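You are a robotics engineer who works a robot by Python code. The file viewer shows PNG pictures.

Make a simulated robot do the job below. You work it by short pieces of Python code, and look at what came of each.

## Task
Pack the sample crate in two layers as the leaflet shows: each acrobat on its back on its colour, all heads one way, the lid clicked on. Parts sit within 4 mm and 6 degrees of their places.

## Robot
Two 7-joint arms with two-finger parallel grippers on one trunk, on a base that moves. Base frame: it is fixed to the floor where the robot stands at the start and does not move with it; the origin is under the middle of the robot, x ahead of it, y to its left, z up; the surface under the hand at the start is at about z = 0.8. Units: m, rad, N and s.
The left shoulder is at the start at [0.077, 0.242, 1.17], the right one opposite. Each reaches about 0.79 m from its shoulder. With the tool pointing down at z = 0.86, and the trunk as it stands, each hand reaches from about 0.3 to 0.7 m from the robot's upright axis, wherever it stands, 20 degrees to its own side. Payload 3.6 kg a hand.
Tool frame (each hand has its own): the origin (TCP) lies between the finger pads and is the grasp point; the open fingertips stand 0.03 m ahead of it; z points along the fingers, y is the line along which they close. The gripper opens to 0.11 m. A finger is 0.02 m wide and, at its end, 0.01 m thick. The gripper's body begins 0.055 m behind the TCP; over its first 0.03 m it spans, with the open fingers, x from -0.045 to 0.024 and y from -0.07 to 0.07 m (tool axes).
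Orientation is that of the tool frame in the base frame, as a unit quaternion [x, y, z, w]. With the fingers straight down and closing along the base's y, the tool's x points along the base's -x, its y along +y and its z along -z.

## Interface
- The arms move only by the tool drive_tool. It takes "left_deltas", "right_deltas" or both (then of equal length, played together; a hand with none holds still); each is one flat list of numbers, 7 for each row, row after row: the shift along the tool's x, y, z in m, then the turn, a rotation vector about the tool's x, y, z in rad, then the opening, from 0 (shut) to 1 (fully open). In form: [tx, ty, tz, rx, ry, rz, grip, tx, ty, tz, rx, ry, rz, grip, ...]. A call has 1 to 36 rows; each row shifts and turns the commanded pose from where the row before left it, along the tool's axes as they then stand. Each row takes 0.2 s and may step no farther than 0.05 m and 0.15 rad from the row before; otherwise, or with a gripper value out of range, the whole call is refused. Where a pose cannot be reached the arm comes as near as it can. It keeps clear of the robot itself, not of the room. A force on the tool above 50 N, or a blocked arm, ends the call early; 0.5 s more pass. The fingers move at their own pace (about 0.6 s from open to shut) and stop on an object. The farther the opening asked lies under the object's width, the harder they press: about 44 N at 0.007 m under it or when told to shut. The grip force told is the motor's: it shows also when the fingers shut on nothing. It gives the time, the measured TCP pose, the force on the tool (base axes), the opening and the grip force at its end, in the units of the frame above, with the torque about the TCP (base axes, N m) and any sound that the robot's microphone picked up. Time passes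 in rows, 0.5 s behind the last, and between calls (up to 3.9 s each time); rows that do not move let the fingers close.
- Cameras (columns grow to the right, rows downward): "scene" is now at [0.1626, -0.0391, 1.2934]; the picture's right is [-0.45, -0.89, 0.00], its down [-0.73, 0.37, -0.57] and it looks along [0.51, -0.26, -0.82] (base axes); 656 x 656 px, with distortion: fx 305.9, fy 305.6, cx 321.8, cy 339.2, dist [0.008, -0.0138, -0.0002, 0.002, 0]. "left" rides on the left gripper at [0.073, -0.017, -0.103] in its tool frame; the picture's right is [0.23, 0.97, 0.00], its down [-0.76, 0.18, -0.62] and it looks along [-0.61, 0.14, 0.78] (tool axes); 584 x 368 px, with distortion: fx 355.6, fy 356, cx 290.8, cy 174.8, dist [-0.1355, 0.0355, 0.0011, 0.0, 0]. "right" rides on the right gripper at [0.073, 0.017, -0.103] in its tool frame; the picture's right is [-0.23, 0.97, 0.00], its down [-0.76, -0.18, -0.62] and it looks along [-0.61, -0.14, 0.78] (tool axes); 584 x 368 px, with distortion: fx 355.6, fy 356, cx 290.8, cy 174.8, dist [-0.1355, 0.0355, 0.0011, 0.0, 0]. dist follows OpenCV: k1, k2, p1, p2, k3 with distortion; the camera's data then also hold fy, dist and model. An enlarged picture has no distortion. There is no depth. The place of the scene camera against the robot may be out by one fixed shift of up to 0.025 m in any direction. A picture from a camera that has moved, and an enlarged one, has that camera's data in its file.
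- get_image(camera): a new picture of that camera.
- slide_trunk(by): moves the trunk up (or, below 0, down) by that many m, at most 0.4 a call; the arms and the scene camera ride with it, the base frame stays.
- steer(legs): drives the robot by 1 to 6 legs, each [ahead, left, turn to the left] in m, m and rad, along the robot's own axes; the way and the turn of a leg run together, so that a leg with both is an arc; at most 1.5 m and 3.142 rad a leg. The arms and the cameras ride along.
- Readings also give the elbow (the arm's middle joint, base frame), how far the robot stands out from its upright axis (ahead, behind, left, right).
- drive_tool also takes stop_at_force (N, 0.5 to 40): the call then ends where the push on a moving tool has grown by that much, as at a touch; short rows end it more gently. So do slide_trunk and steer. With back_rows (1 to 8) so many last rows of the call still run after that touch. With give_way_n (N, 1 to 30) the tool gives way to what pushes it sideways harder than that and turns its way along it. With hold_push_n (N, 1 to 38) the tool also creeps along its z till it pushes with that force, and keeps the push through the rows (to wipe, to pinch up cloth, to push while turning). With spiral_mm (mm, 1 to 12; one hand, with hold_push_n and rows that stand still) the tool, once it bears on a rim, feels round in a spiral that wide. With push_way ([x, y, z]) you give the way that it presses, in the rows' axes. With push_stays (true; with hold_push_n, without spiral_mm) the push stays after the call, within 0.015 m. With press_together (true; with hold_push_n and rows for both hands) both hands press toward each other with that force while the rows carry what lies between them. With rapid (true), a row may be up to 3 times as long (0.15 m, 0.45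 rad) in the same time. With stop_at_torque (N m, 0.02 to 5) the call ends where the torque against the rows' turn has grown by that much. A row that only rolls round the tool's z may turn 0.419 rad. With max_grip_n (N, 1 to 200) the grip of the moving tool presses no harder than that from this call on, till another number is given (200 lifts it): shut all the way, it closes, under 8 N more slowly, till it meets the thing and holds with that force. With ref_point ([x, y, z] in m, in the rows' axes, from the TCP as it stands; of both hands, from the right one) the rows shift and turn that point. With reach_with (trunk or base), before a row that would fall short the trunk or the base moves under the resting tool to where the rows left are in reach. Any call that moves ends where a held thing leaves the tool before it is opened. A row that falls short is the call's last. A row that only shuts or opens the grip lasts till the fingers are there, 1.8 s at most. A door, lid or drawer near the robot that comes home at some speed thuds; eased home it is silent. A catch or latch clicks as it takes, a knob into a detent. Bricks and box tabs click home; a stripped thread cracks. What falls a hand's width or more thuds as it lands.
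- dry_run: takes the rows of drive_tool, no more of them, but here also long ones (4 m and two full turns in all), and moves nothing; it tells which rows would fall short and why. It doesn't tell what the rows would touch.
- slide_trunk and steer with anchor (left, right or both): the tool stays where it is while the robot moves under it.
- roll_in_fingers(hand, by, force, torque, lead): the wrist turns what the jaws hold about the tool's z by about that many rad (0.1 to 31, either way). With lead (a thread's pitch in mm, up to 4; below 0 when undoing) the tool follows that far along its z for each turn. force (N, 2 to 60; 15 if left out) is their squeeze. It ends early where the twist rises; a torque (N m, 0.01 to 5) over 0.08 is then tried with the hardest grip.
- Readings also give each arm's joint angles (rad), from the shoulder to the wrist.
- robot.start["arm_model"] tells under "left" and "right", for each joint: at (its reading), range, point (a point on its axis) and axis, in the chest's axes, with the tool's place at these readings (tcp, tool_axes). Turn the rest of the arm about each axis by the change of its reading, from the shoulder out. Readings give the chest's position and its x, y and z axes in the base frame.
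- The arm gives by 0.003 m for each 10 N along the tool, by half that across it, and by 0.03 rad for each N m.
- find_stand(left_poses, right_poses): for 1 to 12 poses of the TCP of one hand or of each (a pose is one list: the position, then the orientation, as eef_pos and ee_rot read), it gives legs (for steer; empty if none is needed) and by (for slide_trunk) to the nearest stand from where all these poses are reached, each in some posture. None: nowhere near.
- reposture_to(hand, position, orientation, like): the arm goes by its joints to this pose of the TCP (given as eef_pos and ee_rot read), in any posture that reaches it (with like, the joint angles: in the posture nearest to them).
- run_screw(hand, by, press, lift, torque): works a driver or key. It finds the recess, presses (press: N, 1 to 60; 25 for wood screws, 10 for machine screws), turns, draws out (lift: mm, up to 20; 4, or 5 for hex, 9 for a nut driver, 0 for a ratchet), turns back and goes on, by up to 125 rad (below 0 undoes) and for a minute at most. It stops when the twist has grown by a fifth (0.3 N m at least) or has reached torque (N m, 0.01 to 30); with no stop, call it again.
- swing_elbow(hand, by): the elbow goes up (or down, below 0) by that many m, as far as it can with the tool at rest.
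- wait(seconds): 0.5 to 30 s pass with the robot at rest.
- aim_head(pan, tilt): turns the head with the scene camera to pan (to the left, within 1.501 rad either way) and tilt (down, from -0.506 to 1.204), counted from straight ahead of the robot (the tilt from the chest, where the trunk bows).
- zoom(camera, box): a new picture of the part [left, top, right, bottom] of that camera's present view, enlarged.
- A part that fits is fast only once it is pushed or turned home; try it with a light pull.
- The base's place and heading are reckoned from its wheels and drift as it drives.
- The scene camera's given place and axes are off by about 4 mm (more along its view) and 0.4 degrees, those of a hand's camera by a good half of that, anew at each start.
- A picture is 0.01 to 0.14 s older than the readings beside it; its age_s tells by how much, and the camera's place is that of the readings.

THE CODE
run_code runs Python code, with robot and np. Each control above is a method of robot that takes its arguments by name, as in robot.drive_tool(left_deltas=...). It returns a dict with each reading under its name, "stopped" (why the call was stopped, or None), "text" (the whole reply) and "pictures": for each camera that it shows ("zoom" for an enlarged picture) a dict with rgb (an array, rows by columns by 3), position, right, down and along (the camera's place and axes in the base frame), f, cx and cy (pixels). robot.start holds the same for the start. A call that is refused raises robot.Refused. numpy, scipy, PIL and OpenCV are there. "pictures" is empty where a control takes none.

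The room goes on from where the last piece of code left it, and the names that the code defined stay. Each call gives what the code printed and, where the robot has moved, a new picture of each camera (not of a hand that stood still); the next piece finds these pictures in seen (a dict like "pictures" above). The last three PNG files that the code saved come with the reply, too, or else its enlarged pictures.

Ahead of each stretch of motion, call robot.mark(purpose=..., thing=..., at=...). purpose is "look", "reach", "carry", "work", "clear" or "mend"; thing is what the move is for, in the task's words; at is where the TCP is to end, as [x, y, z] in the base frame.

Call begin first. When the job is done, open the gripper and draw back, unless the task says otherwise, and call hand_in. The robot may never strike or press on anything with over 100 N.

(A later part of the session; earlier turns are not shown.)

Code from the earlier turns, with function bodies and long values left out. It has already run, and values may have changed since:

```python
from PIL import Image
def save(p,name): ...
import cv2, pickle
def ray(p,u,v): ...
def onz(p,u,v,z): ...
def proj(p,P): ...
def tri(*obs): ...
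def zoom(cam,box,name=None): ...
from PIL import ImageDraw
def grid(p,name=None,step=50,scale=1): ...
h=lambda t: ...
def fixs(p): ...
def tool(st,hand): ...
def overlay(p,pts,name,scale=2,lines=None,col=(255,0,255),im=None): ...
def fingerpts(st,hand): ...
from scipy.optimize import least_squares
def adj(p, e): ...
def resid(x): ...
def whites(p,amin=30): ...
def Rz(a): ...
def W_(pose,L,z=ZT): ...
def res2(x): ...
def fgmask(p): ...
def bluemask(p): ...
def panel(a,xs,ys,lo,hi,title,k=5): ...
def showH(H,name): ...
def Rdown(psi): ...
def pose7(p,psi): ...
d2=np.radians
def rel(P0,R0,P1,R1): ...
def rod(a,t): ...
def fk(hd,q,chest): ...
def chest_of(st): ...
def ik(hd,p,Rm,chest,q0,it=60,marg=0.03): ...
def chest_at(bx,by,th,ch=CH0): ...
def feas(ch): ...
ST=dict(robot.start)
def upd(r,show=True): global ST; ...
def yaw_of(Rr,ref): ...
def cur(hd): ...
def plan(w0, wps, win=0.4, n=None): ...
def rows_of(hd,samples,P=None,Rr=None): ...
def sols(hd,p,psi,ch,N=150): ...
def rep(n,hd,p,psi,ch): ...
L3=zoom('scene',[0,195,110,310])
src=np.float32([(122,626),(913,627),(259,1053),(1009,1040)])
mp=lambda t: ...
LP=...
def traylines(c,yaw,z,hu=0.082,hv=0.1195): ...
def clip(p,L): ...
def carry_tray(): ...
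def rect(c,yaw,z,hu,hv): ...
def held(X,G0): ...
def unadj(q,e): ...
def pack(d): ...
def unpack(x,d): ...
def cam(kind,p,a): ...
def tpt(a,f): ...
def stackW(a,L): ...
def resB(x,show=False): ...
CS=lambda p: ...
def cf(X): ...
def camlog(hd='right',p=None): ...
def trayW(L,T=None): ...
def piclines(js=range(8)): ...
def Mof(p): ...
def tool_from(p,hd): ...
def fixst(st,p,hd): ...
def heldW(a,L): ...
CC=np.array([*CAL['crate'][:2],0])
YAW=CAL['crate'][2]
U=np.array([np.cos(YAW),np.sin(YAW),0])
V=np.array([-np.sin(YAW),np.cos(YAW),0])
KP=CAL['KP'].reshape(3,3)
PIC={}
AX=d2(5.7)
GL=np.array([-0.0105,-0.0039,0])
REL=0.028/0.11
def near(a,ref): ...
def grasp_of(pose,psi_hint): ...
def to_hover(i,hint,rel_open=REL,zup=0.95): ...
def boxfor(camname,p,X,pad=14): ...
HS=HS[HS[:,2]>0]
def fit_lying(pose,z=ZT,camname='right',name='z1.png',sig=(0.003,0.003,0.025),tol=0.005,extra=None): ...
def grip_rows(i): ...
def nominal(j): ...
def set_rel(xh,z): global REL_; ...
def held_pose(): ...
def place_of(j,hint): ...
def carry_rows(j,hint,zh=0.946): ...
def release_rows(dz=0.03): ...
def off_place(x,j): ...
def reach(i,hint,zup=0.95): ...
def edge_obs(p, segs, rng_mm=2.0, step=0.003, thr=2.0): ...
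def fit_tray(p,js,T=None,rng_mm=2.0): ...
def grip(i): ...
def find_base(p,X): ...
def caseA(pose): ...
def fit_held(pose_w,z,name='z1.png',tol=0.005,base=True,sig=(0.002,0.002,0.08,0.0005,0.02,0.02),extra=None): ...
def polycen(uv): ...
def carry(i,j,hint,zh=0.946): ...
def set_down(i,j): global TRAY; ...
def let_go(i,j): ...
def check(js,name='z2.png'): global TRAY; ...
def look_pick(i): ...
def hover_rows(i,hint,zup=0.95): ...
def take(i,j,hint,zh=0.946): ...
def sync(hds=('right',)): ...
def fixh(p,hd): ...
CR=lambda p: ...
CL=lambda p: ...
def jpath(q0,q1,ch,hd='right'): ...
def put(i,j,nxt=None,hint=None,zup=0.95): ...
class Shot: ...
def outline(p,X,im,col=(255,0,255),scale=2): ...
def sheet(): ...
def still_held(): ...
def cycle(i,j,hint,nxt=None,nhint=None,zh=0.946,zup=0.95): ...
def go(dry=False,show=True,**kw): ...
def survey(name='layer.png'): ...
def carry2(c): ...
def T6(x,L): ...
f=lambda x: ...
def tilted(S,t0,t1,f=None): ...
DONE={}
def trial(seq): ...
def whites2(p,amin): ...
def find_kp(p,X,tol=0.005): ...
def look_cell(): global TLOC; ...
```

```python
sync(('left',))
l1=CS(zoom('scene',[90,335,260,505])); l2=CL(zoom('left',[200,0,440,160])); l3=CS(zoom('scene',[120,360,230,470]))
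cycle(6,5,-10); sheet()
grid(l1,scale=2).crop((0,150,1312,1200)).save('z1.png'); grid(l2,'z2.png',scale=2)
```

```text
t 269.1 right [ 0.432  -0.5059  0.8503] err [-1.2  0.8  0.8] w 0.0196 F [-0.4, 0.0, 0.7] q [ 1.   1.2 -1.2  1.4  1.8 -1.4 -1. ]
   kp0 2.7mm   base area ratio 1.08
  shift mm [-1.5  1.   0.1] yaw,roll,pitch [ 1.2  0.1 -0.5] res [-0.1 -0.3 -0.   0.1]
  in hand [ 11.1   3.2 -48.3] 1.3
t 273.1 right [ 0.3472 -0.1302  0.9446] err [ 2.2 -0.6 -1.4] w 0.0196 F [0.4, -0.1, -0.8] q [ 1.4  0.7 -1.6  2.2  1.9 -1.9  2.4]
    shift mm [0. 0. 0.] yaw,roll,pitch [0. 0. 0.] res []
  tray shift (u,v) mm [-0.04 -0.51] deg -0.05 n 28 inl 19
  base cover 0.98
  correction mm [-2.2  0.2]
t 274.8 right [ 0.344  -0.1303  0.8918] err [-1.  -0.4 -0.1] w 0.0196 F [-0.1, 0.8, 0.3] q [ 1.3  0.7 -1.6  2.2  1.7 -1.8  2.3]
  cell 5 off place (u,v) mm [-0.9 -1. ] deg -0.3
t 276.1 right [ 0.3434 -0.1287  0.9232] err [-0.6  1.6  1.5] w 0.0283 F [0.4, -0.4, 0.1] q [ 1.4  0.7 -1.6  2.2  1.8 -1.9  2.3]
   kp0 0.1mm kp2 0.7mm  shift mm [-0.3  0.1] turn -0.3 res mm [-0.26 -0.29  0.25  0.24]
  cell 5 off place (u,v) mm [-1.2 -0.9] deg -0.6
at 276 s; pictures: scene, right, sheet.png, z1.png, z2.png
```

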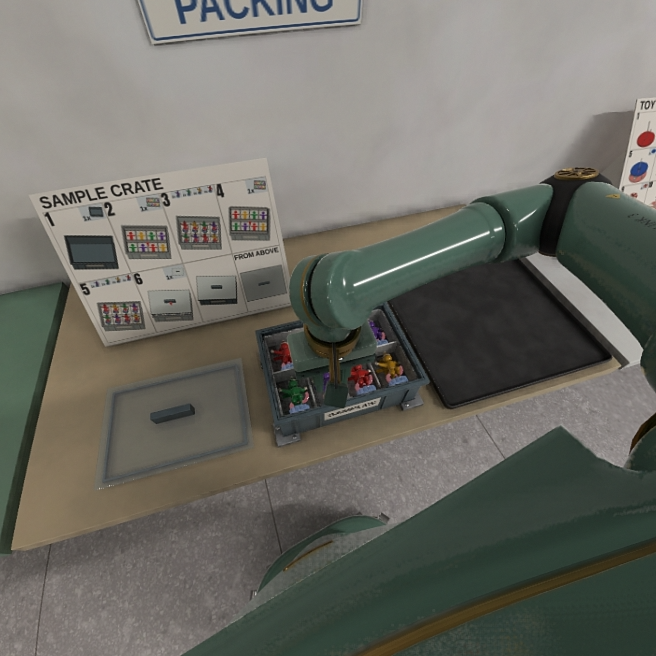

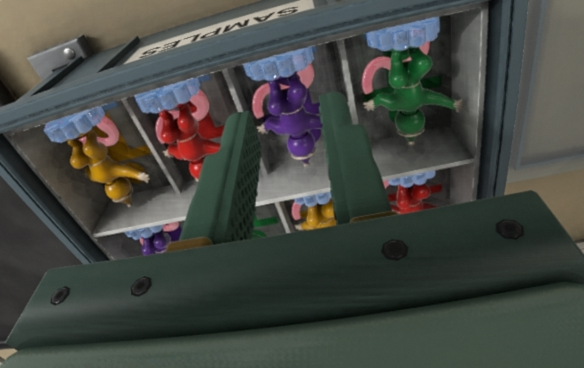

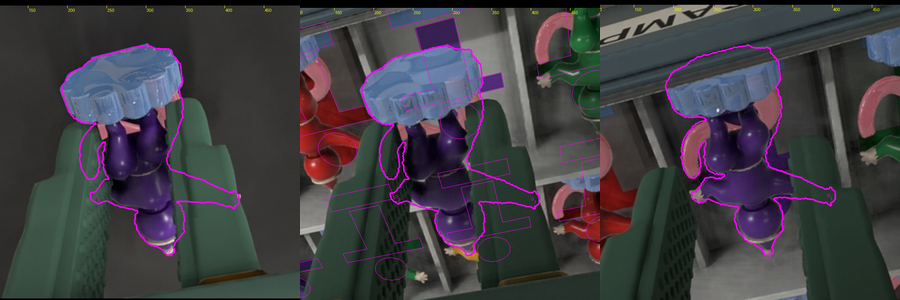

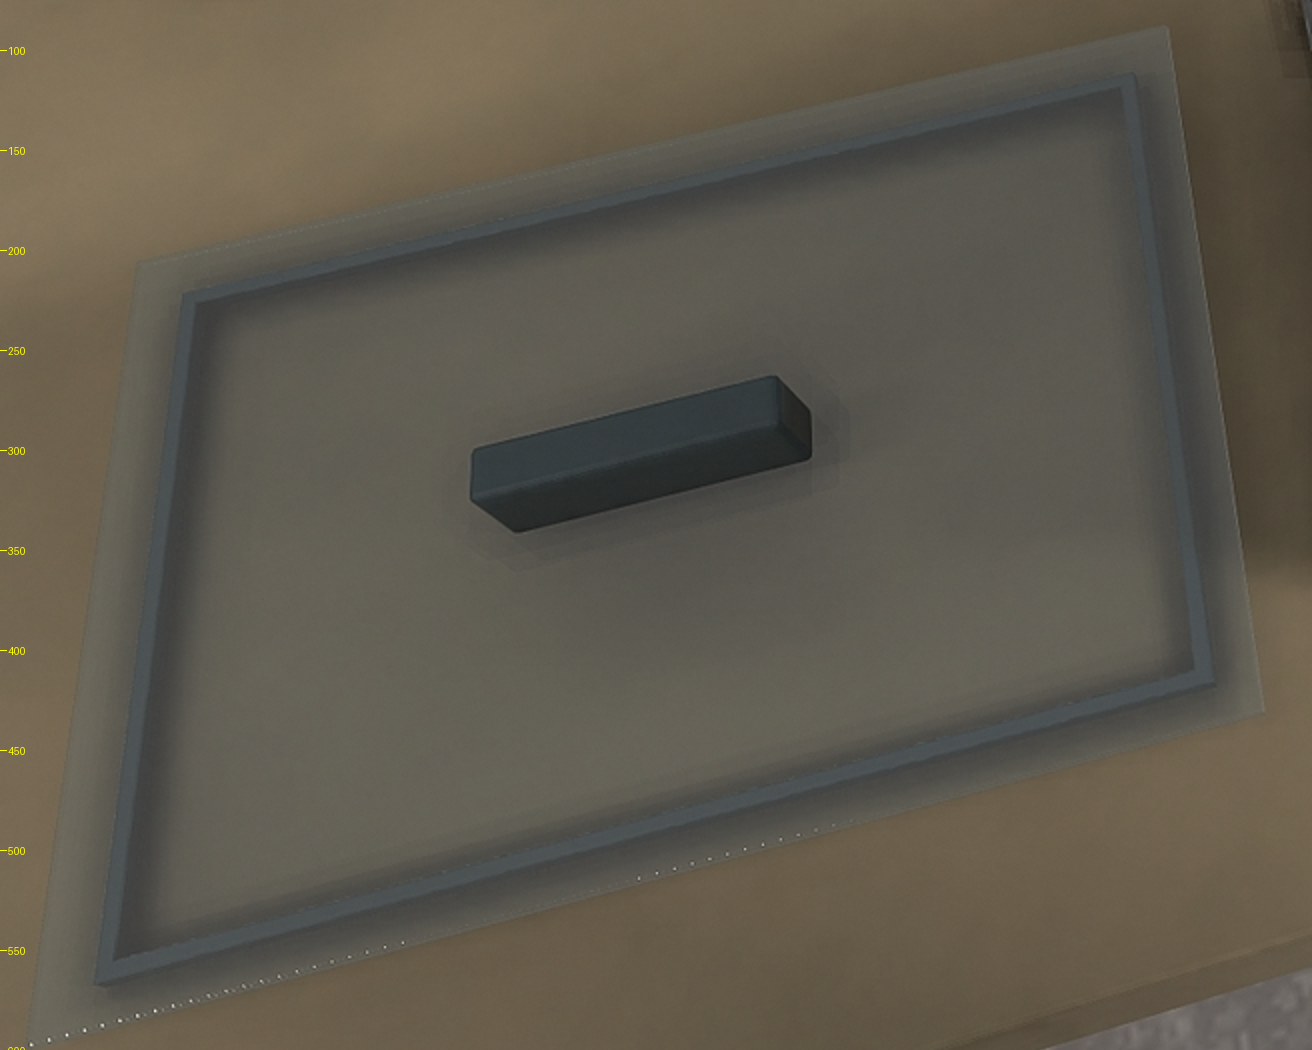

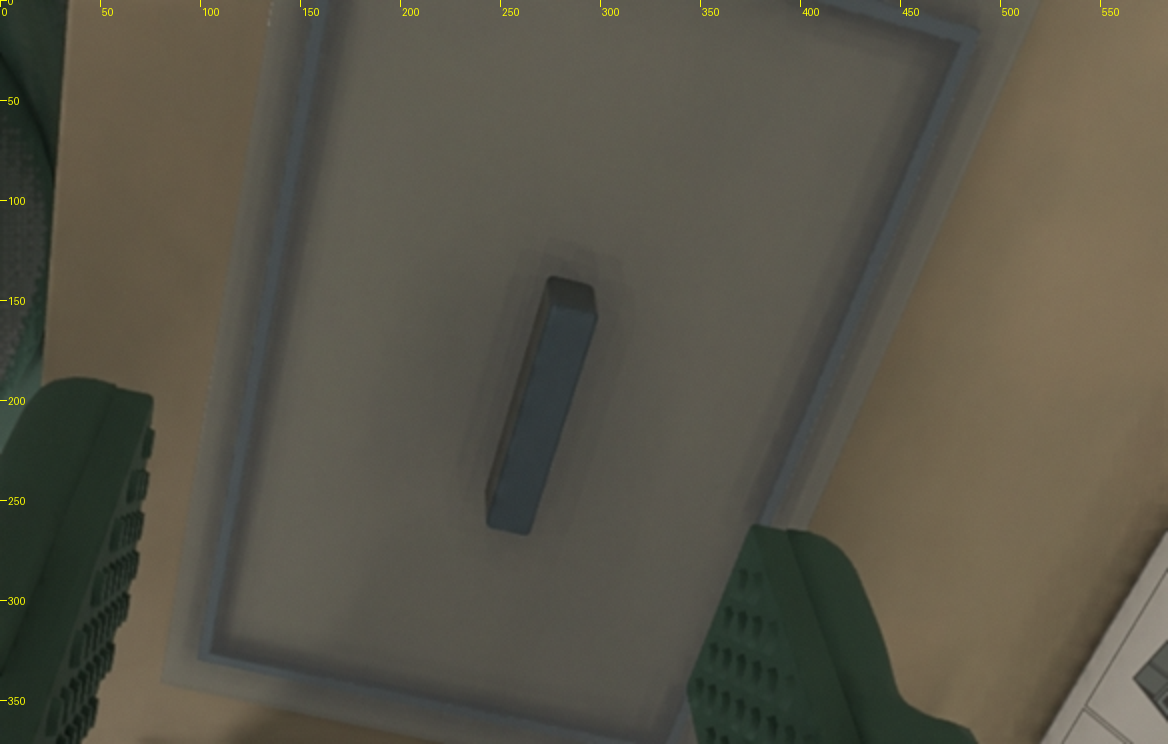

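```python
def lidpt(x,k):
    t,a,b=k; d={'p':(x[3],x[4],x[5]),'l':(x[6],x[7],x[8]),'t':(x[9],x[10],x[11]),'b':(x[9],x[10],x[5])}[t]
    return Rz(x[2])@[a*d[0],b*d[1],0]+[x[0],x[1],d[2]]
LO=[(l1,[(('p',1,-1),(1168,177)),(('p',-1,-1),(1265,862)),(('p',-1,1),(27,1197)),(('p',1,1),(137,412)),(('l',1,-1),(1122,236)),(('l',-1,-1),(1194,818)),(('l',-1,1),(114,1112)),(('l',1,1),(196,452)),(('t',1,1),(472,600)),(('t',-1,1),(470,649)),(('t',-1,-1),(779,574)),(('t',1,-1),(777,525)),(('b',-1,1),(516,683)),(('b',-1,-1),(812,609)),(('b',1,-1),(811,560))]),
(l2,[(('t',-1,1),(549,307)),(('t',1,1),(598,316)),(('t',1,-1),(530,535)),(('t',-1,-1),(487,527)),(('b',-1,1),(548,275)),(('b',1,1),(593,285)),(('p',-1,-1),(161,682)),(('l',-1,-1),(211,652)),(('l',1,1),(961,42))])]
f=lambda x:np.concatenate([(proj(p,np.array([lidpt(x,k) for k,t in L]))-np.array([h(t) for k,t in L])).ravel() for p,L in LO])
so=least_squares(f,[0.44,0.13,YAW,0.094,0.131,0.81,0.08,0.118,0.808,0.006,0.03,0.83],x_scale=0.001,loss='soft_l1'); LID=so.x; print(LID,np.degrees(LID[2]),np.abs(so.fun).max().round(1),np.abs(so.fun).mean().round(2))
f1=lambda x:np.concatenate([(proj(l1,np.array([lidpt(np.r_[x[:3],0.0937,0.1308,x[3:]],k) for k,t in LO[0][1]]))-np.array([h(t) for k,t in LO[0][1]])).ravel()])
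s1=least_squares(f1,np.r_[LID[:3],LID[5:]],x_scale=0.001); print('scene only, plate as large as the rim',s1.x)
zg=LID[5]+0.002+0.03
for hd,ps in (('left',(-100,)),('right',(80,-100))):
    for psi in ps:
        a=d2(psi); S=[(LID[0],LID[1],0.95,a,0.3),(LID[0],LID[1],zg,a,0.3),(LID[0],LID[1],0.945,a,0),((LID[0]+CC[0])/2,(LID[1]+CC[1])/2,0.945,a,0),(CC[0],CC[1],0.945,a,0),(CC[0],CC[1],0.91,a,0)]
        print(hd,psi,go(dry=True,**{hd:S}))
        for p in (S[1],S[2],S[4],S[5]): qq,e=ik(hd,np.array(p[:3]),Rdown(a).as_matrix(),chest_of(ST),ST[hd+'_joint angles']); print('   ',qq.round(2),round(e,4))
Image.new('RGB',(8,8)).save('sheet.png')
```

```text
[ 0.4497  0.1357 -0.1963  0.0936  0.1305  0.8083  0.0794  0.1164  0.8055  0.0062  0.0343  0.8317] -11.244560232991512 2.8 0.61
scene only, plate as large as the rim [ 0.4503  0.1359 -0.1965  0.8074  0.0796  0.1165  0.8047  0.0062  0.0343  0.8309]
dry {'left': 6} left hand would fall short: row 5, 6 (row 5: the arm would meet the other arm; short by 0.097 m and 0.0 rad; the last pose is in reach with the trunk moved by -0.25 m; with reach_with the robot looks for a place from which the rows are in reach)
left -100 left hand would fall short: row 5, 6 (row 5: the arm would meet the other arm; short by 0.097 m and 0.0 rad; the last pose is in reach with the trunk moved by -0.25 m; with reach_with the robot looks for a place from which the rows are in reach)
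    [ 1.29  0.56 -1.65  1.69  1.67 -1.59 -0.09] 0.0002
    [ 1.53  0.61 -1.64  1.84  1.94 -1.75  0.04] 0.0
    [ 1.57 -0.32 -1.72  1.19  2.03 -1.71  0.3 ] 0.0002
    [ 1.48 -0.33 -1.74  1.14  1.94 -1.67  0.26] 0.0
right 80 every row is in reach
    [ 1.17 -0.32 -1.44  0.84  1.55 -1.75  0.31] 0.0
    [ 1.33 -0.27 -1.35  1.07  1.8  -2.05  0.57] 0.0
    [ 1.29  0.77 -1.4   2.11  1.93 -1.99  0.57] 0.0002
    [ 1.22  0.76 -1.43  2.07  1.8  -1.91  0.51] 0.0
dry {'right': 6} right hand would fall short: row 1, 2, 3, 4, 5, 6 (row 1: joint 2, 7 at its end (1 is at the shoulder); short by 0.03 m and 0.157 rad; another posture of the arm reaches the last pose; with reach_with the robot looks for a place from which the rows are in reach)
right -100 right hand would fall short: row 1, 2, 3, 4, 5, 6 (row 1: joint 2, 7 at its end (1 is at the shoulder); short by 0.03 m and 0.157 rad; another posture of the arm reaches the last pose; with reach_with the robot looks for a place from which the rows are in reach)
    [ 1.66 -0.37 -2.39  0.93  2.53 -1.    2.97] 0.0364
    [ 2.03 -0.37 -2.41  1.17  2.79 -0.99  2.97] 0.0325
    [ 2.21  0.45 -2.54  2.    2.23 -0.87  2.97] 0.0324
    [ 2.1   0.44 -2.54  1.94  2.15 -0.83  2.97] 0.0353
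at 276 s; pictures: scene, sheet.png
```

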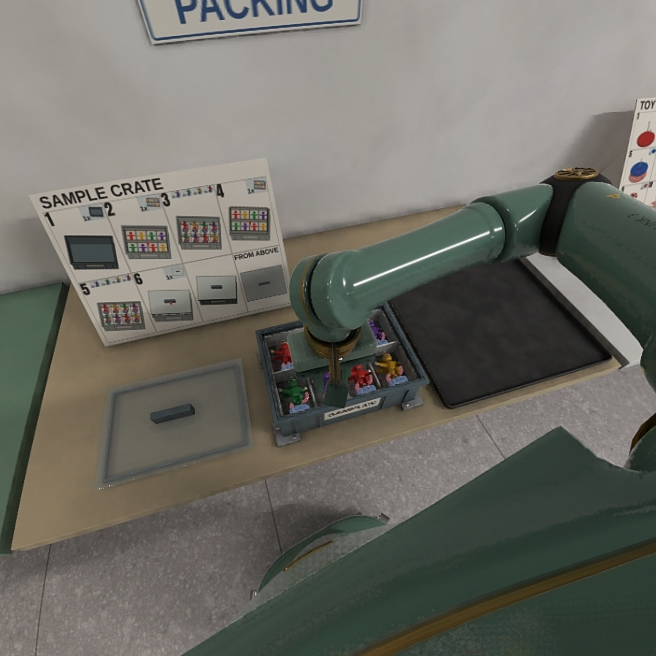

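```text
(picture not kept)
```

```python
LID[:2]=[0.450,0.1358]; qL=LID[2]-d2(90)
c=cur('right'); wR=[(c[0],c[1],0.955,c[3],REL,0.15),(0.35,-0.30,0.99,c[3],REL),(0.34,-0.52,1.02,d2(0),REL)]
wL=[(LID[0]-0.004,LID[1]+0.015,0.93,qL,0.3),(LID[0],LID[1],0.879,qL,0.3,0.12)]
n=max(len(plan(cur('right'),wR)),len(plan(cur('left'),wL)))
pR=plan(cur('right'),wR,n=n); pR[4:,4]=1.0; pL=plan(cur('left'),wL,n=n); pL[:3,4]=0.5; pL[3:,4]=0.3
if 'every row' in go(dry=True,left=pL,right=pR):
    robot.mark(purpose='reach',thing='lid',at=[float(LID[0]),float(LID[1]),0.841]); go(left=pL,right=pR)
    survey()
    print(go(dry=True,left=[(LID[0],LID[1],0.84,qL,0.3),(LID[0],LID[1],0.945,qL,0),((LID[0]+CC[0])/2,(LID[1]+CC[1])/2,0.945,qL,0),(CC[0],CC[1],0.945,YAW-d2(90),0),(CC[0],CC[1],0.91,YAW-d2(90),0)]))
```

```text
t 279.2 left [0.4523 0.1371 0.8796] err [2.3 1.3 0.6] w 0.0329 F [-0.2, 0.1, 0.0] q [ 1.4  0.6 -1.6  1.8  1.8 -1.6 -0.1]
t 279.2 right [ 0.3396 -0.5215  1.0183] err [-0.4 -1.5 -1.7] w 0.1096 F [0.6, -1.1, 0.1] q [ 1.4  1.7 -1.3  1.9  2.1 -1.8  0.8]
   kp0 2.2mm kp1 2.5mm kp2 2.2mm  shift mm [-0.9 -2.1] turn -0.1 res mm [ 0.11  0.25 -0.21 -0.06  0.1  -0.19]
  cell 0 off place (u,v) mm [-0.5 -2.2] deg -0.1
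   kp0 1.0mm kp1 0.6mm kp2 0.4mm  shift mm [-0.4  0.4] turn 0.6 res mm [ 0.25  0.03 -0.03  0.11 -0.22 -0.13]
  cell 1 off place (u,v) mm [-0.4  0.4] deg 0.6
   kp0 1.3mm kp1 1.1mm kp2 2.1mm  shift mm [-1.3 -0.5] turn -0.7 res mm [ 0.26  0.28  0.15 -0.06 -0.42 -0.2 ]
  cell 2 off place (u,v) mm [-1.2 -0.7] deg -0.7
   kp0 0.6mm kp1 0.3mm  shift mm [0.  0.1] turn 0.8 res mm [ 0.02 -0.01 -0.02  0.01]
  cell 3 off place (u,v) mm [0.  0.1] deg 0.8
   kp0 0.9mm kp1 0.4mm kp2 1.1mm  shift mm [-0.5  0.7] turn -0.3 res mm [ 0.26 -0.05 -0.48  0.22  0.24 -0.19]
  cell 4 off place (u,v) mm [-0.6  0.6] deg -0.3
   kp0 0.9mm kp1 0.9mm kp2 1.4mm  shift mm [-1.1  0.2] turn -0.6 res mm [ 0.17  0.09 -0.1   0.05 -0.07 -0.15]
  cell 5 off place (u,v) mm [-1.1  0. ] deg -0.6
   kp0 1.0mm kp1 0.4mm  shift mm [-0.1 -0.5] turn -0.5 res mm [-0.18  0.3   0.17 -0.28]
  cell 6 off place (u,v) mm [-0.  -0.5] deg -0.5
   kp0 0.6mm kp1 0.5mm  shift mm [ 0.3 -0.7] turn 0.2 res mm [-0.02  0.05  0.02 -0.05]
  cell 7 off place (u,v) mm [ 0.5 -0.6] deg 0.2
every row is in reach
at 279 s; pictures: scene, right, left, layer.png
```

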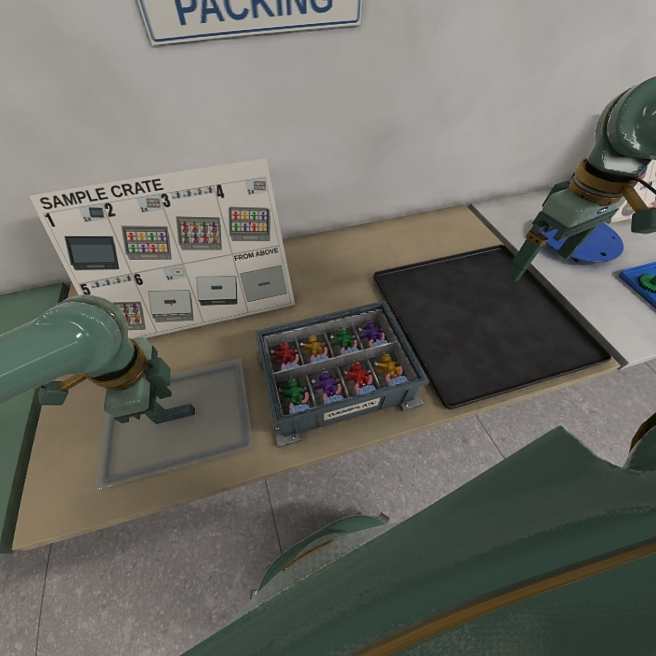

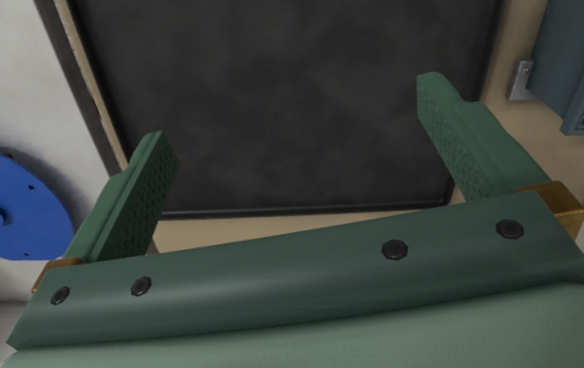

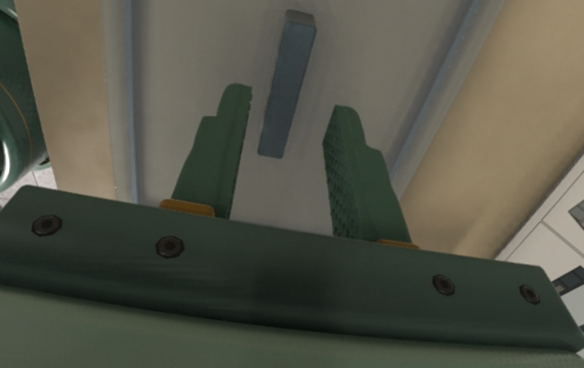

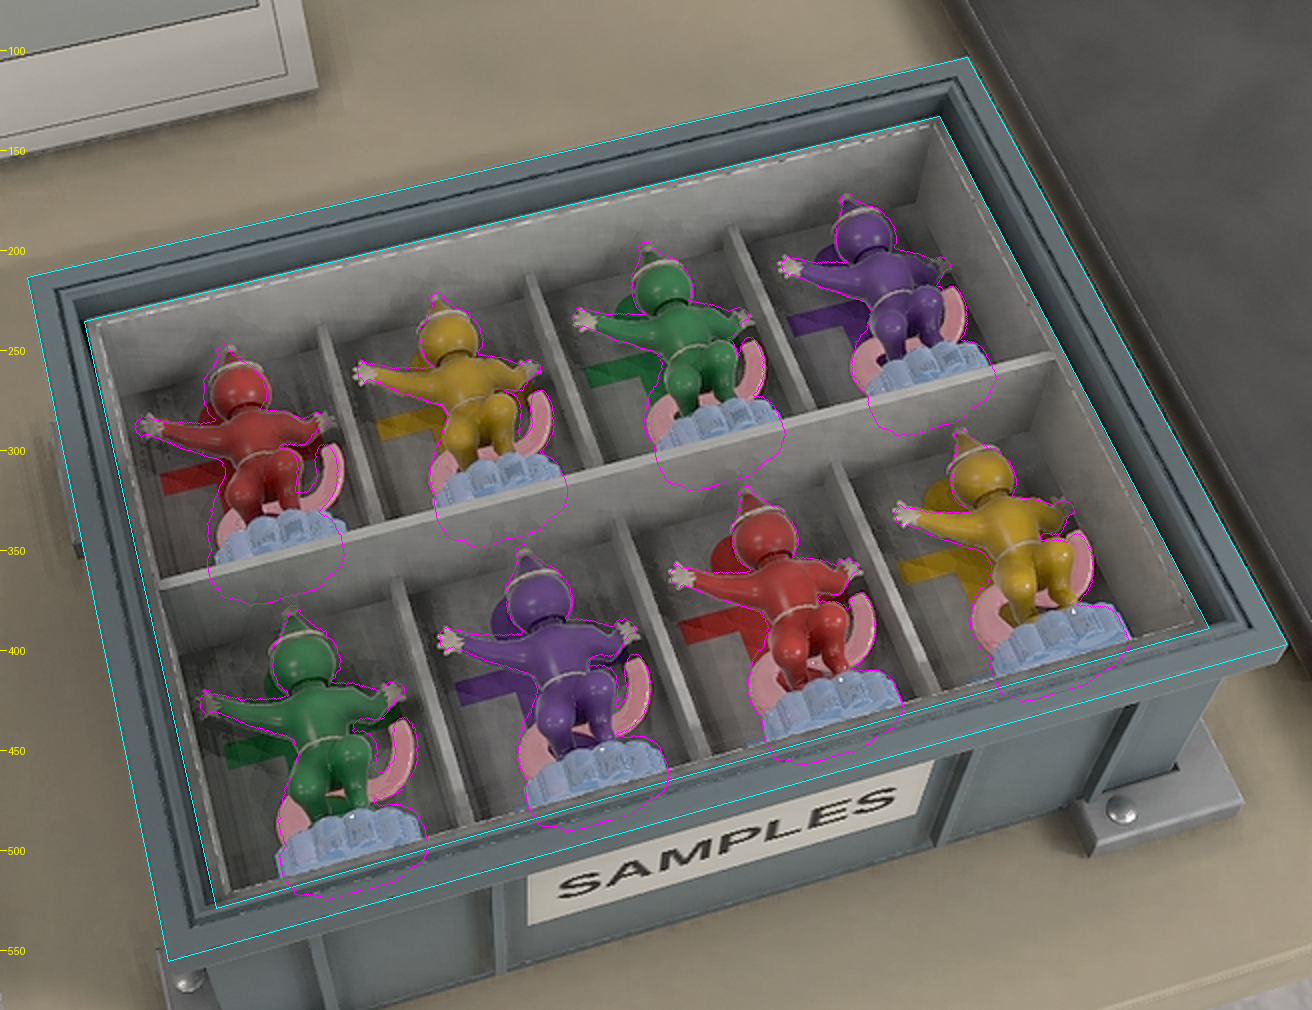

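```python
for a_,b_ in (((703,112),(1230,1185)),((718,110),(1239,1183)),((0,705),(372,1310))):
    d=mp(a_)-mp(b_); print('border b/a',round(d[1]/d[0],4),'deg',np.degrees(np.arctan(d[1]/d[0])).round(2))
cuv=[(a,b) for a in (0.0405,-0.0405) for b in (0.0885,0.0295,-0.0295,-0.0885)]
bars=[(386,785),(563,784),(736,783),(905,782),(440,967),(612,964),(781,961),(946,959)]
d=mp((703,112))-mp((1230,1185)); ba=d[1]/d[0]
for ratio in (ba,0.2126):
    out=[]
    for c,pts,br in zip(cuv,LP,bars):
        o=mp(br)-[0.0085,-0.022]   # the cell's middle, on its floor, as drawn
        f=lambda x:np.concatenate([(Rz(x[2])@KP[k])[:2]+o+[-0.001,x[1]]+0.55*np.array([1,ratio])*(x[0]+KP[k,2])-mp(pts[k]) for k in range(3)])
        so=least_squares(f,[0.03,0,0]); out.append([so.x[0]*1000,so.x[1]*1000,np.degrees(so.x[2])])
    print(ratio,np.array(out).round(1).T,np.mean(out,0))
T_=HS@Rz(-d2(6)).T; print('extent at -6 deg',T_.min(0),T_.max(0),'middle',(T_.min(0)+T_.max(0))/2)
im=Image.fromarray(L3['rgb']); 
dst=np.float32([[ (0.14-v)*4000,(0.11-u)*4000] for u,v in [(0.0938,0.131),(0.0938,-0.131),(-0.0938,0.131),(-0.0938,-0.131)]])
Wp=cv2.warpPerspective(L3['rgb'],cv2.getPerspectiveTransform(src/2-0.25,dst),(1120,900),flags=cv2.INTER_CUBIC); im=Image.fromarray(Wp); dr=ImageDraw.Draw(im)
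for c,br,row in zip(cuv,bars,out):
    o=mp(br)-[0.0085,-0.022]; X=HS@Rz(-AX).T; uv=X[:,:2]+o+[-0.001,0.0012]+0.55*np.outer(row[0]/1000+X[:,2],[1,ba])
    m=np.zeros((900,1120),np.uint8)
    for u,v in uv: cv2.circle(m,(int(round((0.14-v)*4000)),int(round((0.11-u)*4000))),1,1,-1)
    cv2.drawContours(Wp,cv2.findContours(m,cv2.RETR_EXTERNAL,cv2.CHAIN_APPROX_NONE)[0],-1,(0,255,255),1)
Image.fromarray(Wp[40:520]).save('z1.png')
```

```text
border b/a 0.2091 deg 11.81
border b/a 0.206 deg 11.64
border b/a 0.2089 deg 11.8
0.20912367146120822 [[36.7 36.5 36.6 36.6 35.9 35.6 35.2 35.7]
 [ 2.   2.2  2.1  1.9  2.6  2.7  2.2  1.5]
 [-5.6 -6.3 -6.  -6.5 -6.5 -6.9 -5.9 -5.8]] [36.1046  2.1508 -6.1885]
0.2126 [[36.7 36.5 36.6 36.6 35.9 35.6 35.2 35.7]
 [ 1.9  2.1  2.   1.8  2.4  2.6  2.1  1.4]
 [-5.6 -6.3 -6.  -6.5 -6.5 -6.9 -5.9 -5.8]] [36.1048  2.0463 -6.1917]
extent at -6 deg [-0.0348 -0.0247  0.0005] [0.0354 0.0233 0.0355] middle [ 0.0003 -0.0007  0.018 ]
at 279 s; pictures: z1.png
```

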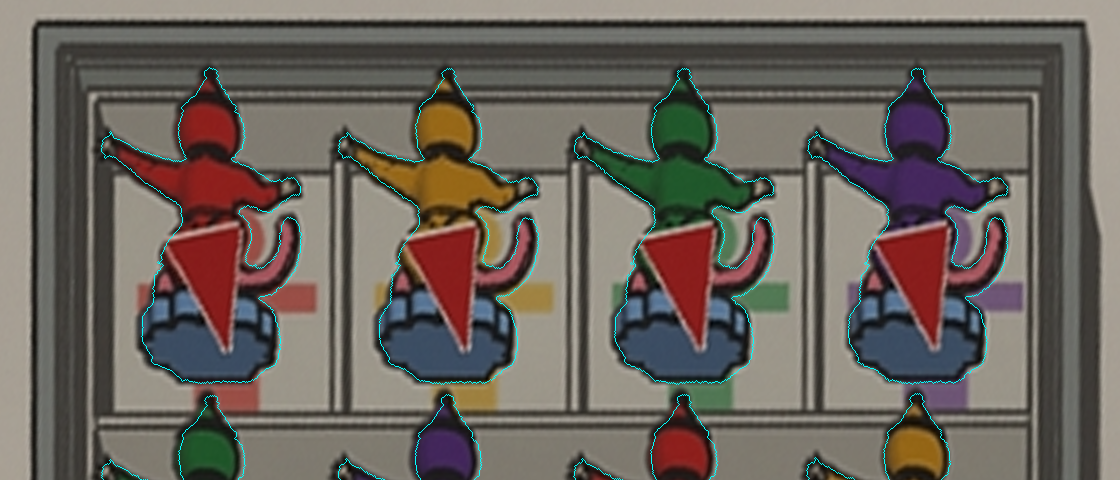

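```python
N,zf=nominal(0); p0=N+np.r_[(U*-0.0005+V*-0.0022)[:2],0]; g=W_(p0,GL)[0]; a=p0[2]+AX; zgr=zf-0.001+0.0475
c=cur('right'); c[4]=REL
S=plan(c,[(g[0]-0.006,g[1]-0.04,0.955,a,REL),(g[0],g[1],zgr+0.036,a,REL,0.12)])
if 'every row' in go(dry=True,right=np.vstack([S,[g[0],g[1],zgr,a,REL]])):
    robot.mark(purpose='mend',thing='red acrobat',at=[float(g[0]),float(g[1]),float(zgr)]); go(right=S)
    x0_,n=fit_lying(p0,z=zf-0.001,sig=(0.0015,0.0015,0.01)); off_place(x0_,0)
sheet()
```

```text
t 282.5 right [ 0.4362 -0.0868  0.9282] err [1.7 0.9 1.4] w 0.0616 F [0.6, -0.7, -0.6] q [ 1.4  0.5 -1.6  1.8  1.9 -1.8  2.1]
   kp0 0.5mm kp1 0.1mm kp2 0.3mm  shift mm [0.2 0. ] turn 0.1 res mm [-0.05 -0.31  0.22  0.16 -0.19  0.14]
  cell 0 off place (u,v) mm [-0.4 -2.2] deg 0.1
at 283 s; pictures: scene, right, sheet.png
```

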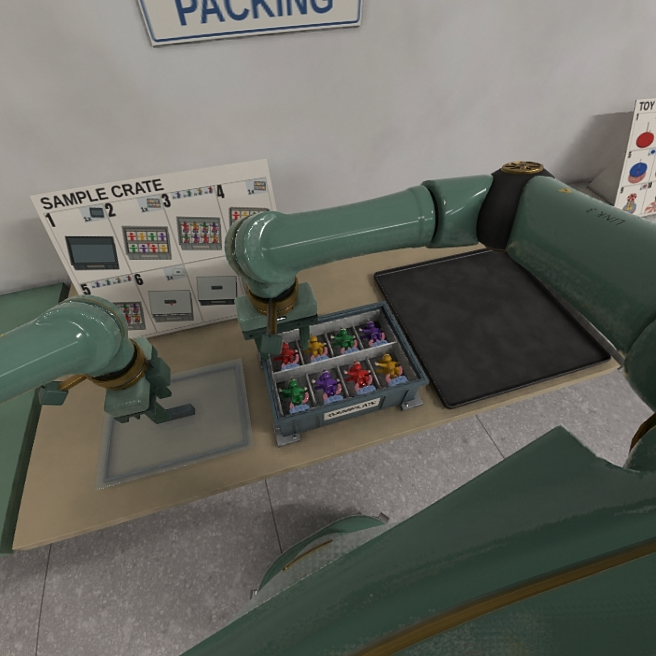

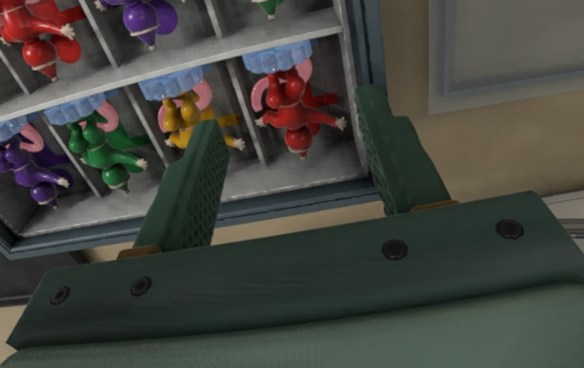

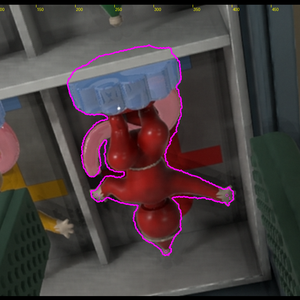

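```python
c=cur('right'); g=W_(x0_,GL)[0]; a=near(x0_[2]+AX,c[3])
robot.mark(purpose='mend',thing='red acrobat',at=[float(g[0]),float(g[1]),float(zgr)])
r=go(right=[(g[0],g[1],c[2]-0.003,a,REL)]*2,max_grip_n=200)
if r['right_grip_width']<0.031:
    S=plan(cur('right'),[(g[0],g[1],zgr,a,REL,0.06)],win=0.3); e=S[-1].copy(); e[4]=0
    r=go(right=np.vstack([S,e]),max_grip_n=12); print('gf',r['right_grasp_force'])
    xh=fit_held(x0_,zf-0.001,base=False,tol=0.002,sig=(0.001,0.001,0.01,0.0005,0.01,0.01))
sheet()
```

```text
t 283.4 right [ 0.4342 -0.0886  0.9247] err [-0.4 -0.9 -0.6] w 0.0276 F [-0.4, 0.0, 0.8] q [ 1.4  0.5 -1.6  1.8  1.9 -1.8  2.1]
t 285.5 right [ 0.4347 -0.0864  0.8912] err [0.1 1.3 0.3] w 0.0195 F [-0.1, -1.5, 1.1] q [ 1.3  0.5 -1.6  1.8  1.8 -1.8  2. ]
gf 11.4
    shift mm [0. 0. 0.] yaw,roll,pitch [0. 0. 0.] res []
at 286 s; pictures: scene, right, sheet.png
```

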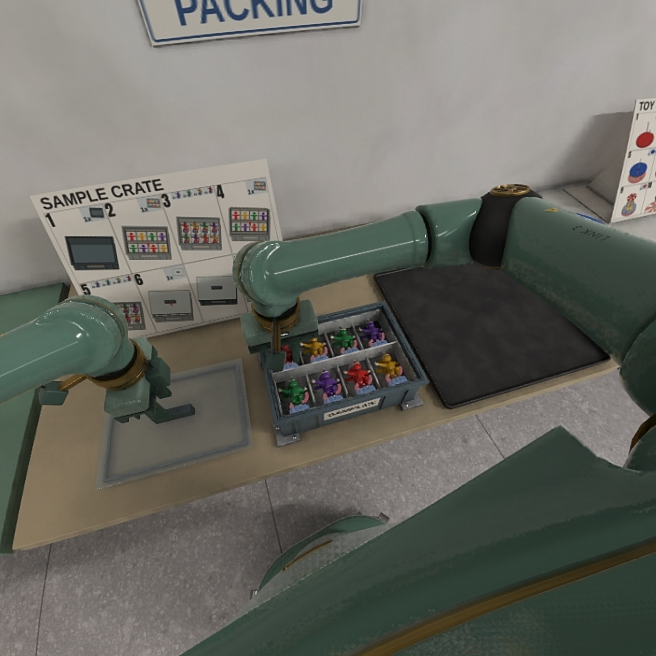

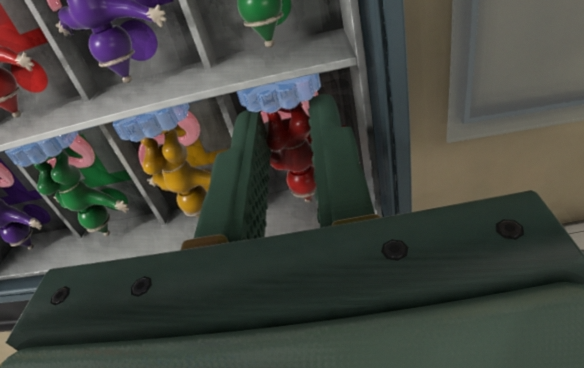

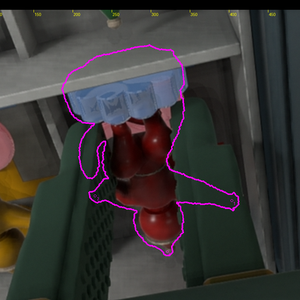

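```python
REL_=(np.array([0.0108,0.0031,-0.0478]),-AX+d2(0.4)); hp,hz=held_pose(); off_place(hp,0)
p=CR(zoom('right',[170,30,400,215])); q=dict(p); q['rgb']=(255*(p['rgb']/255.)**0.7).astype(np.uint8)
Ls=[trayW(np.linspace(a_,b_,10)) for a_,b_ in [([0.0012,0.117,0.037],[0.0012,-0.05,0.037]),([-0.0012,0.117,0.037],[-0.0012,-0.05,0.037]),([-0.08,0.117,0.037],[0.08,0.117,0.037]),([0.002,0.0602,0.0147],[0.08,0.0602,0.0147]),([0.002,0.0578,0.0147],[0.08,0.0578,0.0147]),([-0.002,0.0602,0.0147],[-0.08,0.0602,0.0147]),([-0.002,0.0578,0.0147],[-0.08,0.0578,0.0147])]]
outline(p,W_(hp,HS,hz),overlay(q,None,None,lines=Ls,col=(0,255,255))).im.save('z1.png')
```

```text
cell 0 off place (u,v) mm [-0.5 -0.6] deg 0.5
at 286 s; pictures: z1.png
```

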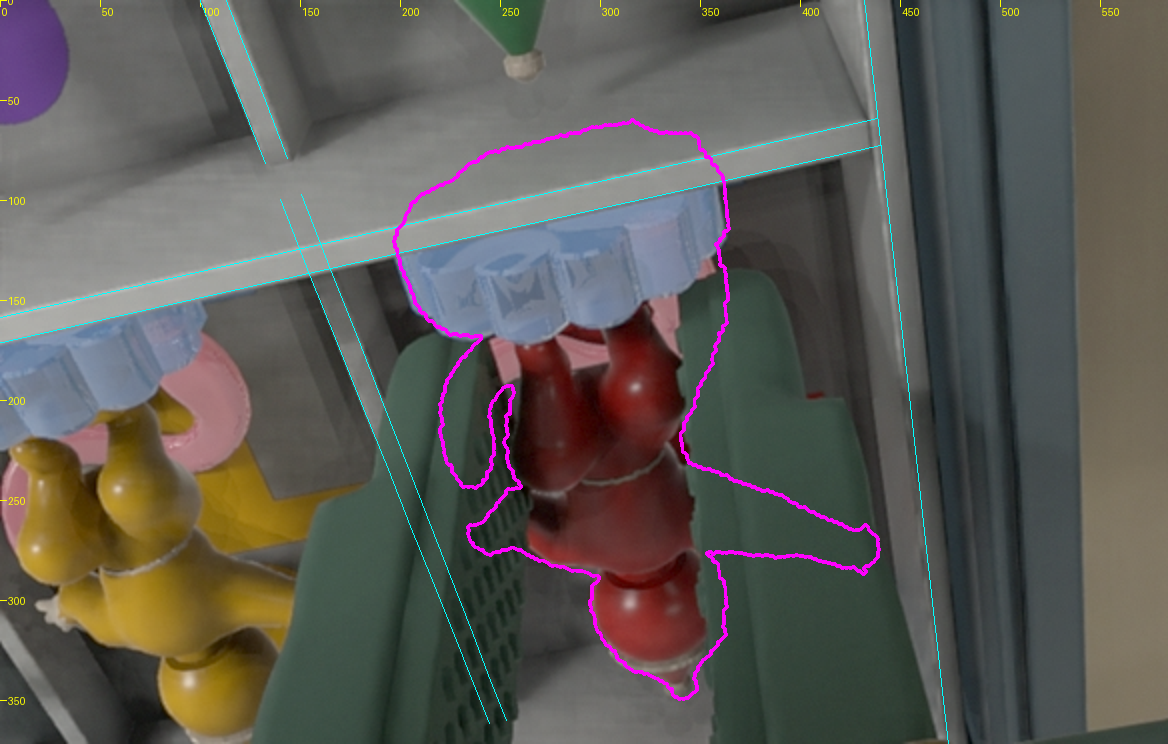

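```python
c=cur('right'); t=c[:3]+V*0.0017+U*0.0005; m=(c[:3]+t)/2
S=[(*c[:2],c[2]+0.002,c[3],0),(*t[:2],c[2]+0.002,c[3]-d2(0.4),0),(*t[:2],c[2]-0.0002,c[3]-d2(0.4),0)]
robot.mark(purpose='mend',thing='red acrobat',at=[float(a) for a in t]); r=go(right=S)
hp,hz=held_pose(); off_place(hp,0)
c=cur('right'); c[4]=REL
wR=[(c[0],c[1],c[2]+0.02,c[3],REL,0.1),(c[0],c[1],0.955,c[3],REL,0.15),(0.385,-0.28,0.99,c[3],REL),(0.34,-0.52,1.02,d2(0),REL)]
pR=plan(c,wR); pR[7:,4]=1.0; S=np.vstack([c,pR])
if 'every row' in go(dry=True,right=S):
    robot.mark(purpose='clear',thing='red acrobat',at=[0.34,-0.52,1.02]); go(right=S)
    N,zf=nominal(0); x,n=fit_lying(N+np.r_[V[:2]*0.001,0],z=zf-0.001,camname='scene',sig=(0.004,0.004,0.05)); off_place(x,0)
    for j in (1,4): N,zf=nominal(j); x,n=fit_lying(N,z=zf-0.001,camname='scene',sig=(0.004,0.004,0.05)); off_place(x,j)
sheet()
sync(('left',)); p=CL(zoom('left',[150,0,450,190]))
overlay(p,None,'z1.png',lines=[np.array([lidpt(LID,('t',a,b)) for a,b in ((-1,1),(-1,-1),(1,-1),(1,1),(-1,1))]),np.array([lidpt(LID,('b',a,1)) for a in (-1,1)])])
```

```text
t 286.6 right [ 0.4343 -0.0857  0.8916] err [-1.2 -0.9  0.6] w 0.0195 F [1.0, -0.7, 1.5] q [ 1.3  0.5 -1.6  1.8  1.8 -1.8  2.1]
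  cell 0 off place (u,v) mm [-1.  -0.1] deg -0.0
t 290.2 right [ 0.3397 -0.5192  1.0209] err [-0.3  0.8  0.9] w 0.1096 F [-0.3, 0.7, 0.9] q [ 1.4  1.7 -1.4  1.9  2.2 -1.8  0.8]
   kp0 2.1mm kp1 2.3mm kp2 1.3mm  shift mm [-0.4 -1.7] turn -0.4 res mm [-0.08  0.15 -0.47 -0.07  0.55 -0.1 ]
  cell 0 off place (u,v) mm [-0.1 -0.8] deg -0.4
   kp0 1.0mm kp1 0.7mm kp2 0.6mm  shift mm [-0.4  0.5] turn 0.6 res mm [ 0.23  0.15 -0.09  0.04 -0.14 -0.19]
  cell 1 off place (u,v) mm [-0.5  0.4] deg 0.6
   kp0 1.0mm kp1 0.5mm kp2 1.2mm  shift mm [-0.6  0.7] turn -0.2 res mm [ 0.28 -0.05 -0.45  0.22  0.18 -0.2 ]
  cell 4 off place (u,v) mm [-0.7  0.6] deg -0.2
at 290 s; pictures: scene, right, sheet.png, z1.png
```

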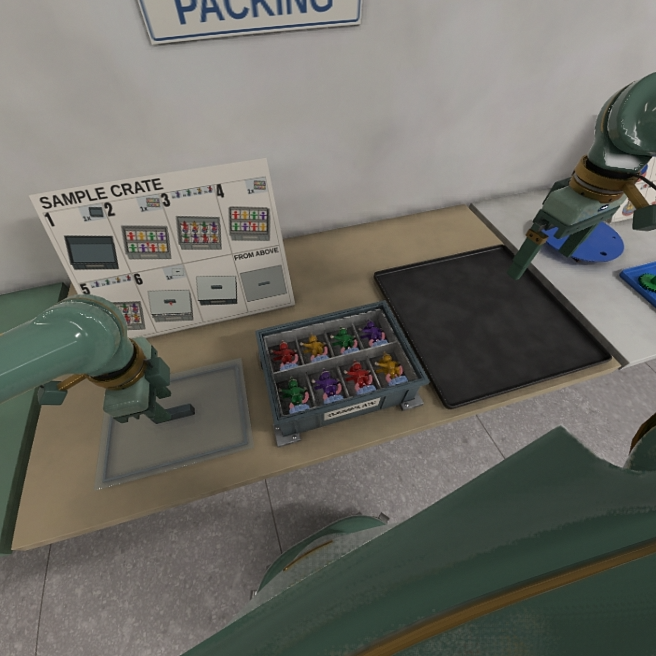

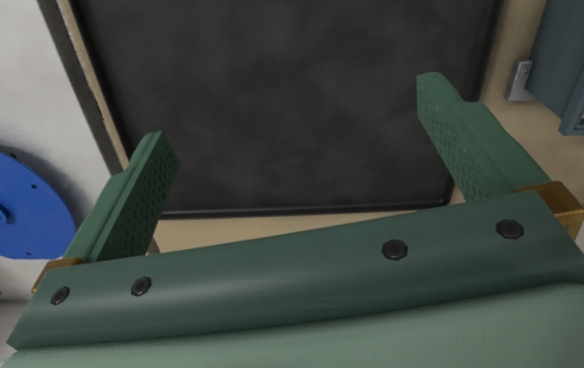

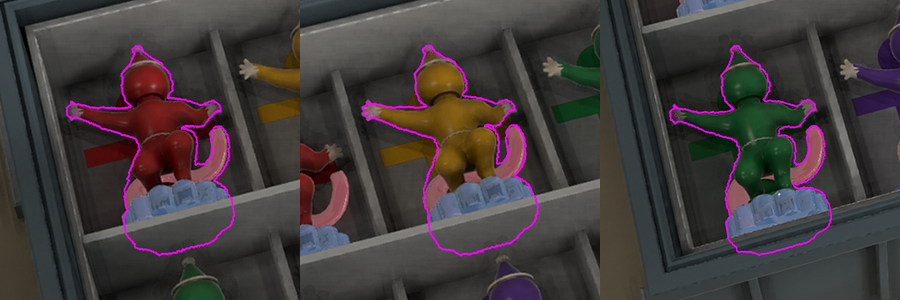

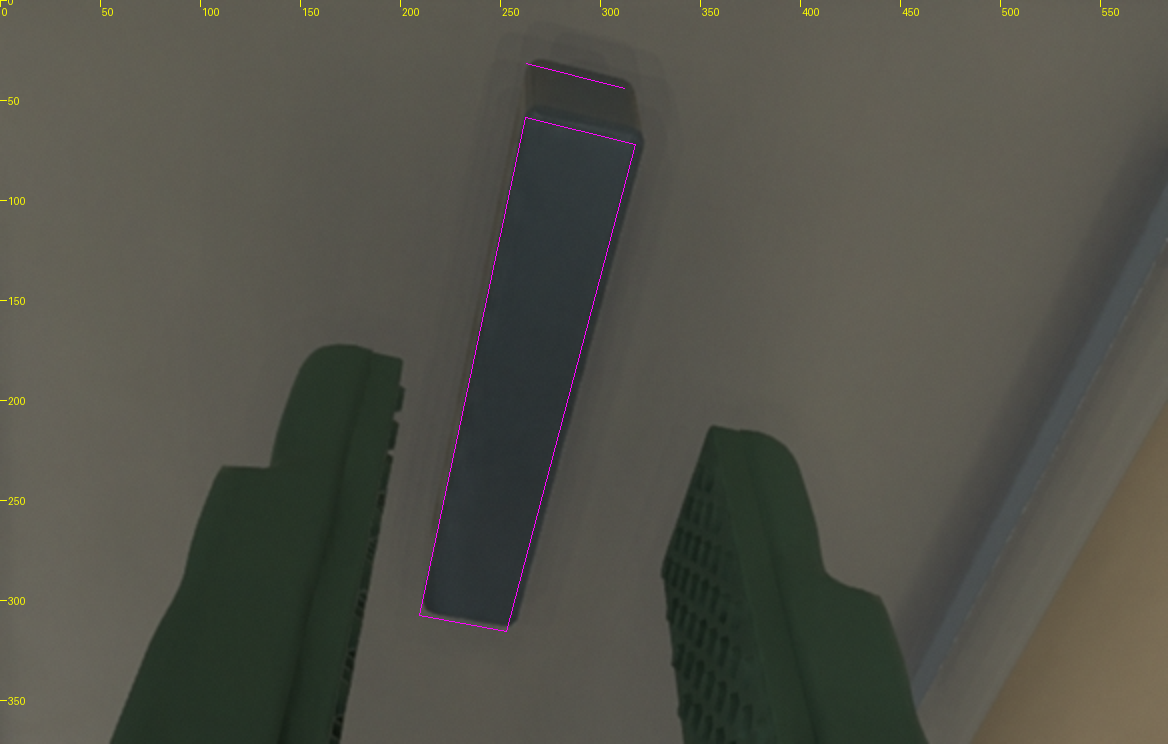

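```python
c=cur('left'); gl=np.array([LID[0],LID[1],0])+U*0.0005+V*0.0006; zg=0.8405
S=plan(c,[(gl[0],gl[1],c[2]-0.012,qL,0.3,0.06),(gl[0],gl[1],zg,qL,0.3,0.06)],win=0.3); e=S[-1].copy(); e[4]=0
robot.mark(purpose='reach',thing='lid',at=[float(gl[0]),float(gl[1]),zg]); r=go(left=np.vstack([S,e,e])); print('gf',r['left_grasp_force'])
imgA=PIC['left']['rgb'].copy(); cg=cur('left')
if 0.009<r['left_grip_width']<0.014 and r['left_grasp_force']>35:
    qC=YAW-d2(90); c=cg
    S=plan(c,[(c[0],c[1],c[2]+0.012,c[3],0,0.05),(c[0],c[1],0.947,c[3],0,0.12),(CC[0],CC[1],0.947,qC,0,0.14),(CC[0],CC[1],0.937,qC,0,0.04)],win=0.5)
    if 'every row' in go(dry=True,left=np.vstack([S,[CC[0],CC[1],0.91,qC,0]])):
        robot.mark(purpose='carry',thing='lid',at=[float(CC[0]),float(CC[1]),0.923]); r=go(left=S); print('gf',r['left_grasp_force'],r['left_wrist_torque'])
        w1=CS(zoom('scene',[245,280,445,470])); q=dict(w1); q['rgb']=(255*(w1['rgb']/255.)**0.7).astype(np.uint8); grid(q,scale=2).crop((0,100,1312,1150)).save('z1.png')
```

```text
t 292.3 left [0.4491 0.1359 0.8399] err [-1.5 -0.4 -0.6] w 0.0132 F [-0.3, -0.1, 0.6] q [ 1.3  0.6 -1.7  1.7  1.7 -1.6 -0.1]
gf 43.5
t 297.2 left [ 0.3935 -0.1656  0.9373] err [2.2 0.3 0.3] w 0.0132 F [-0.2, 0.2, -1.4] q [ 1.5 -0.3 -1.7  1.2  2.  -1.8  0.3]
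gf 44.3 [0.0, 0.02, 0.01]
at 297 s; pictures: scene, left, z1.png
```

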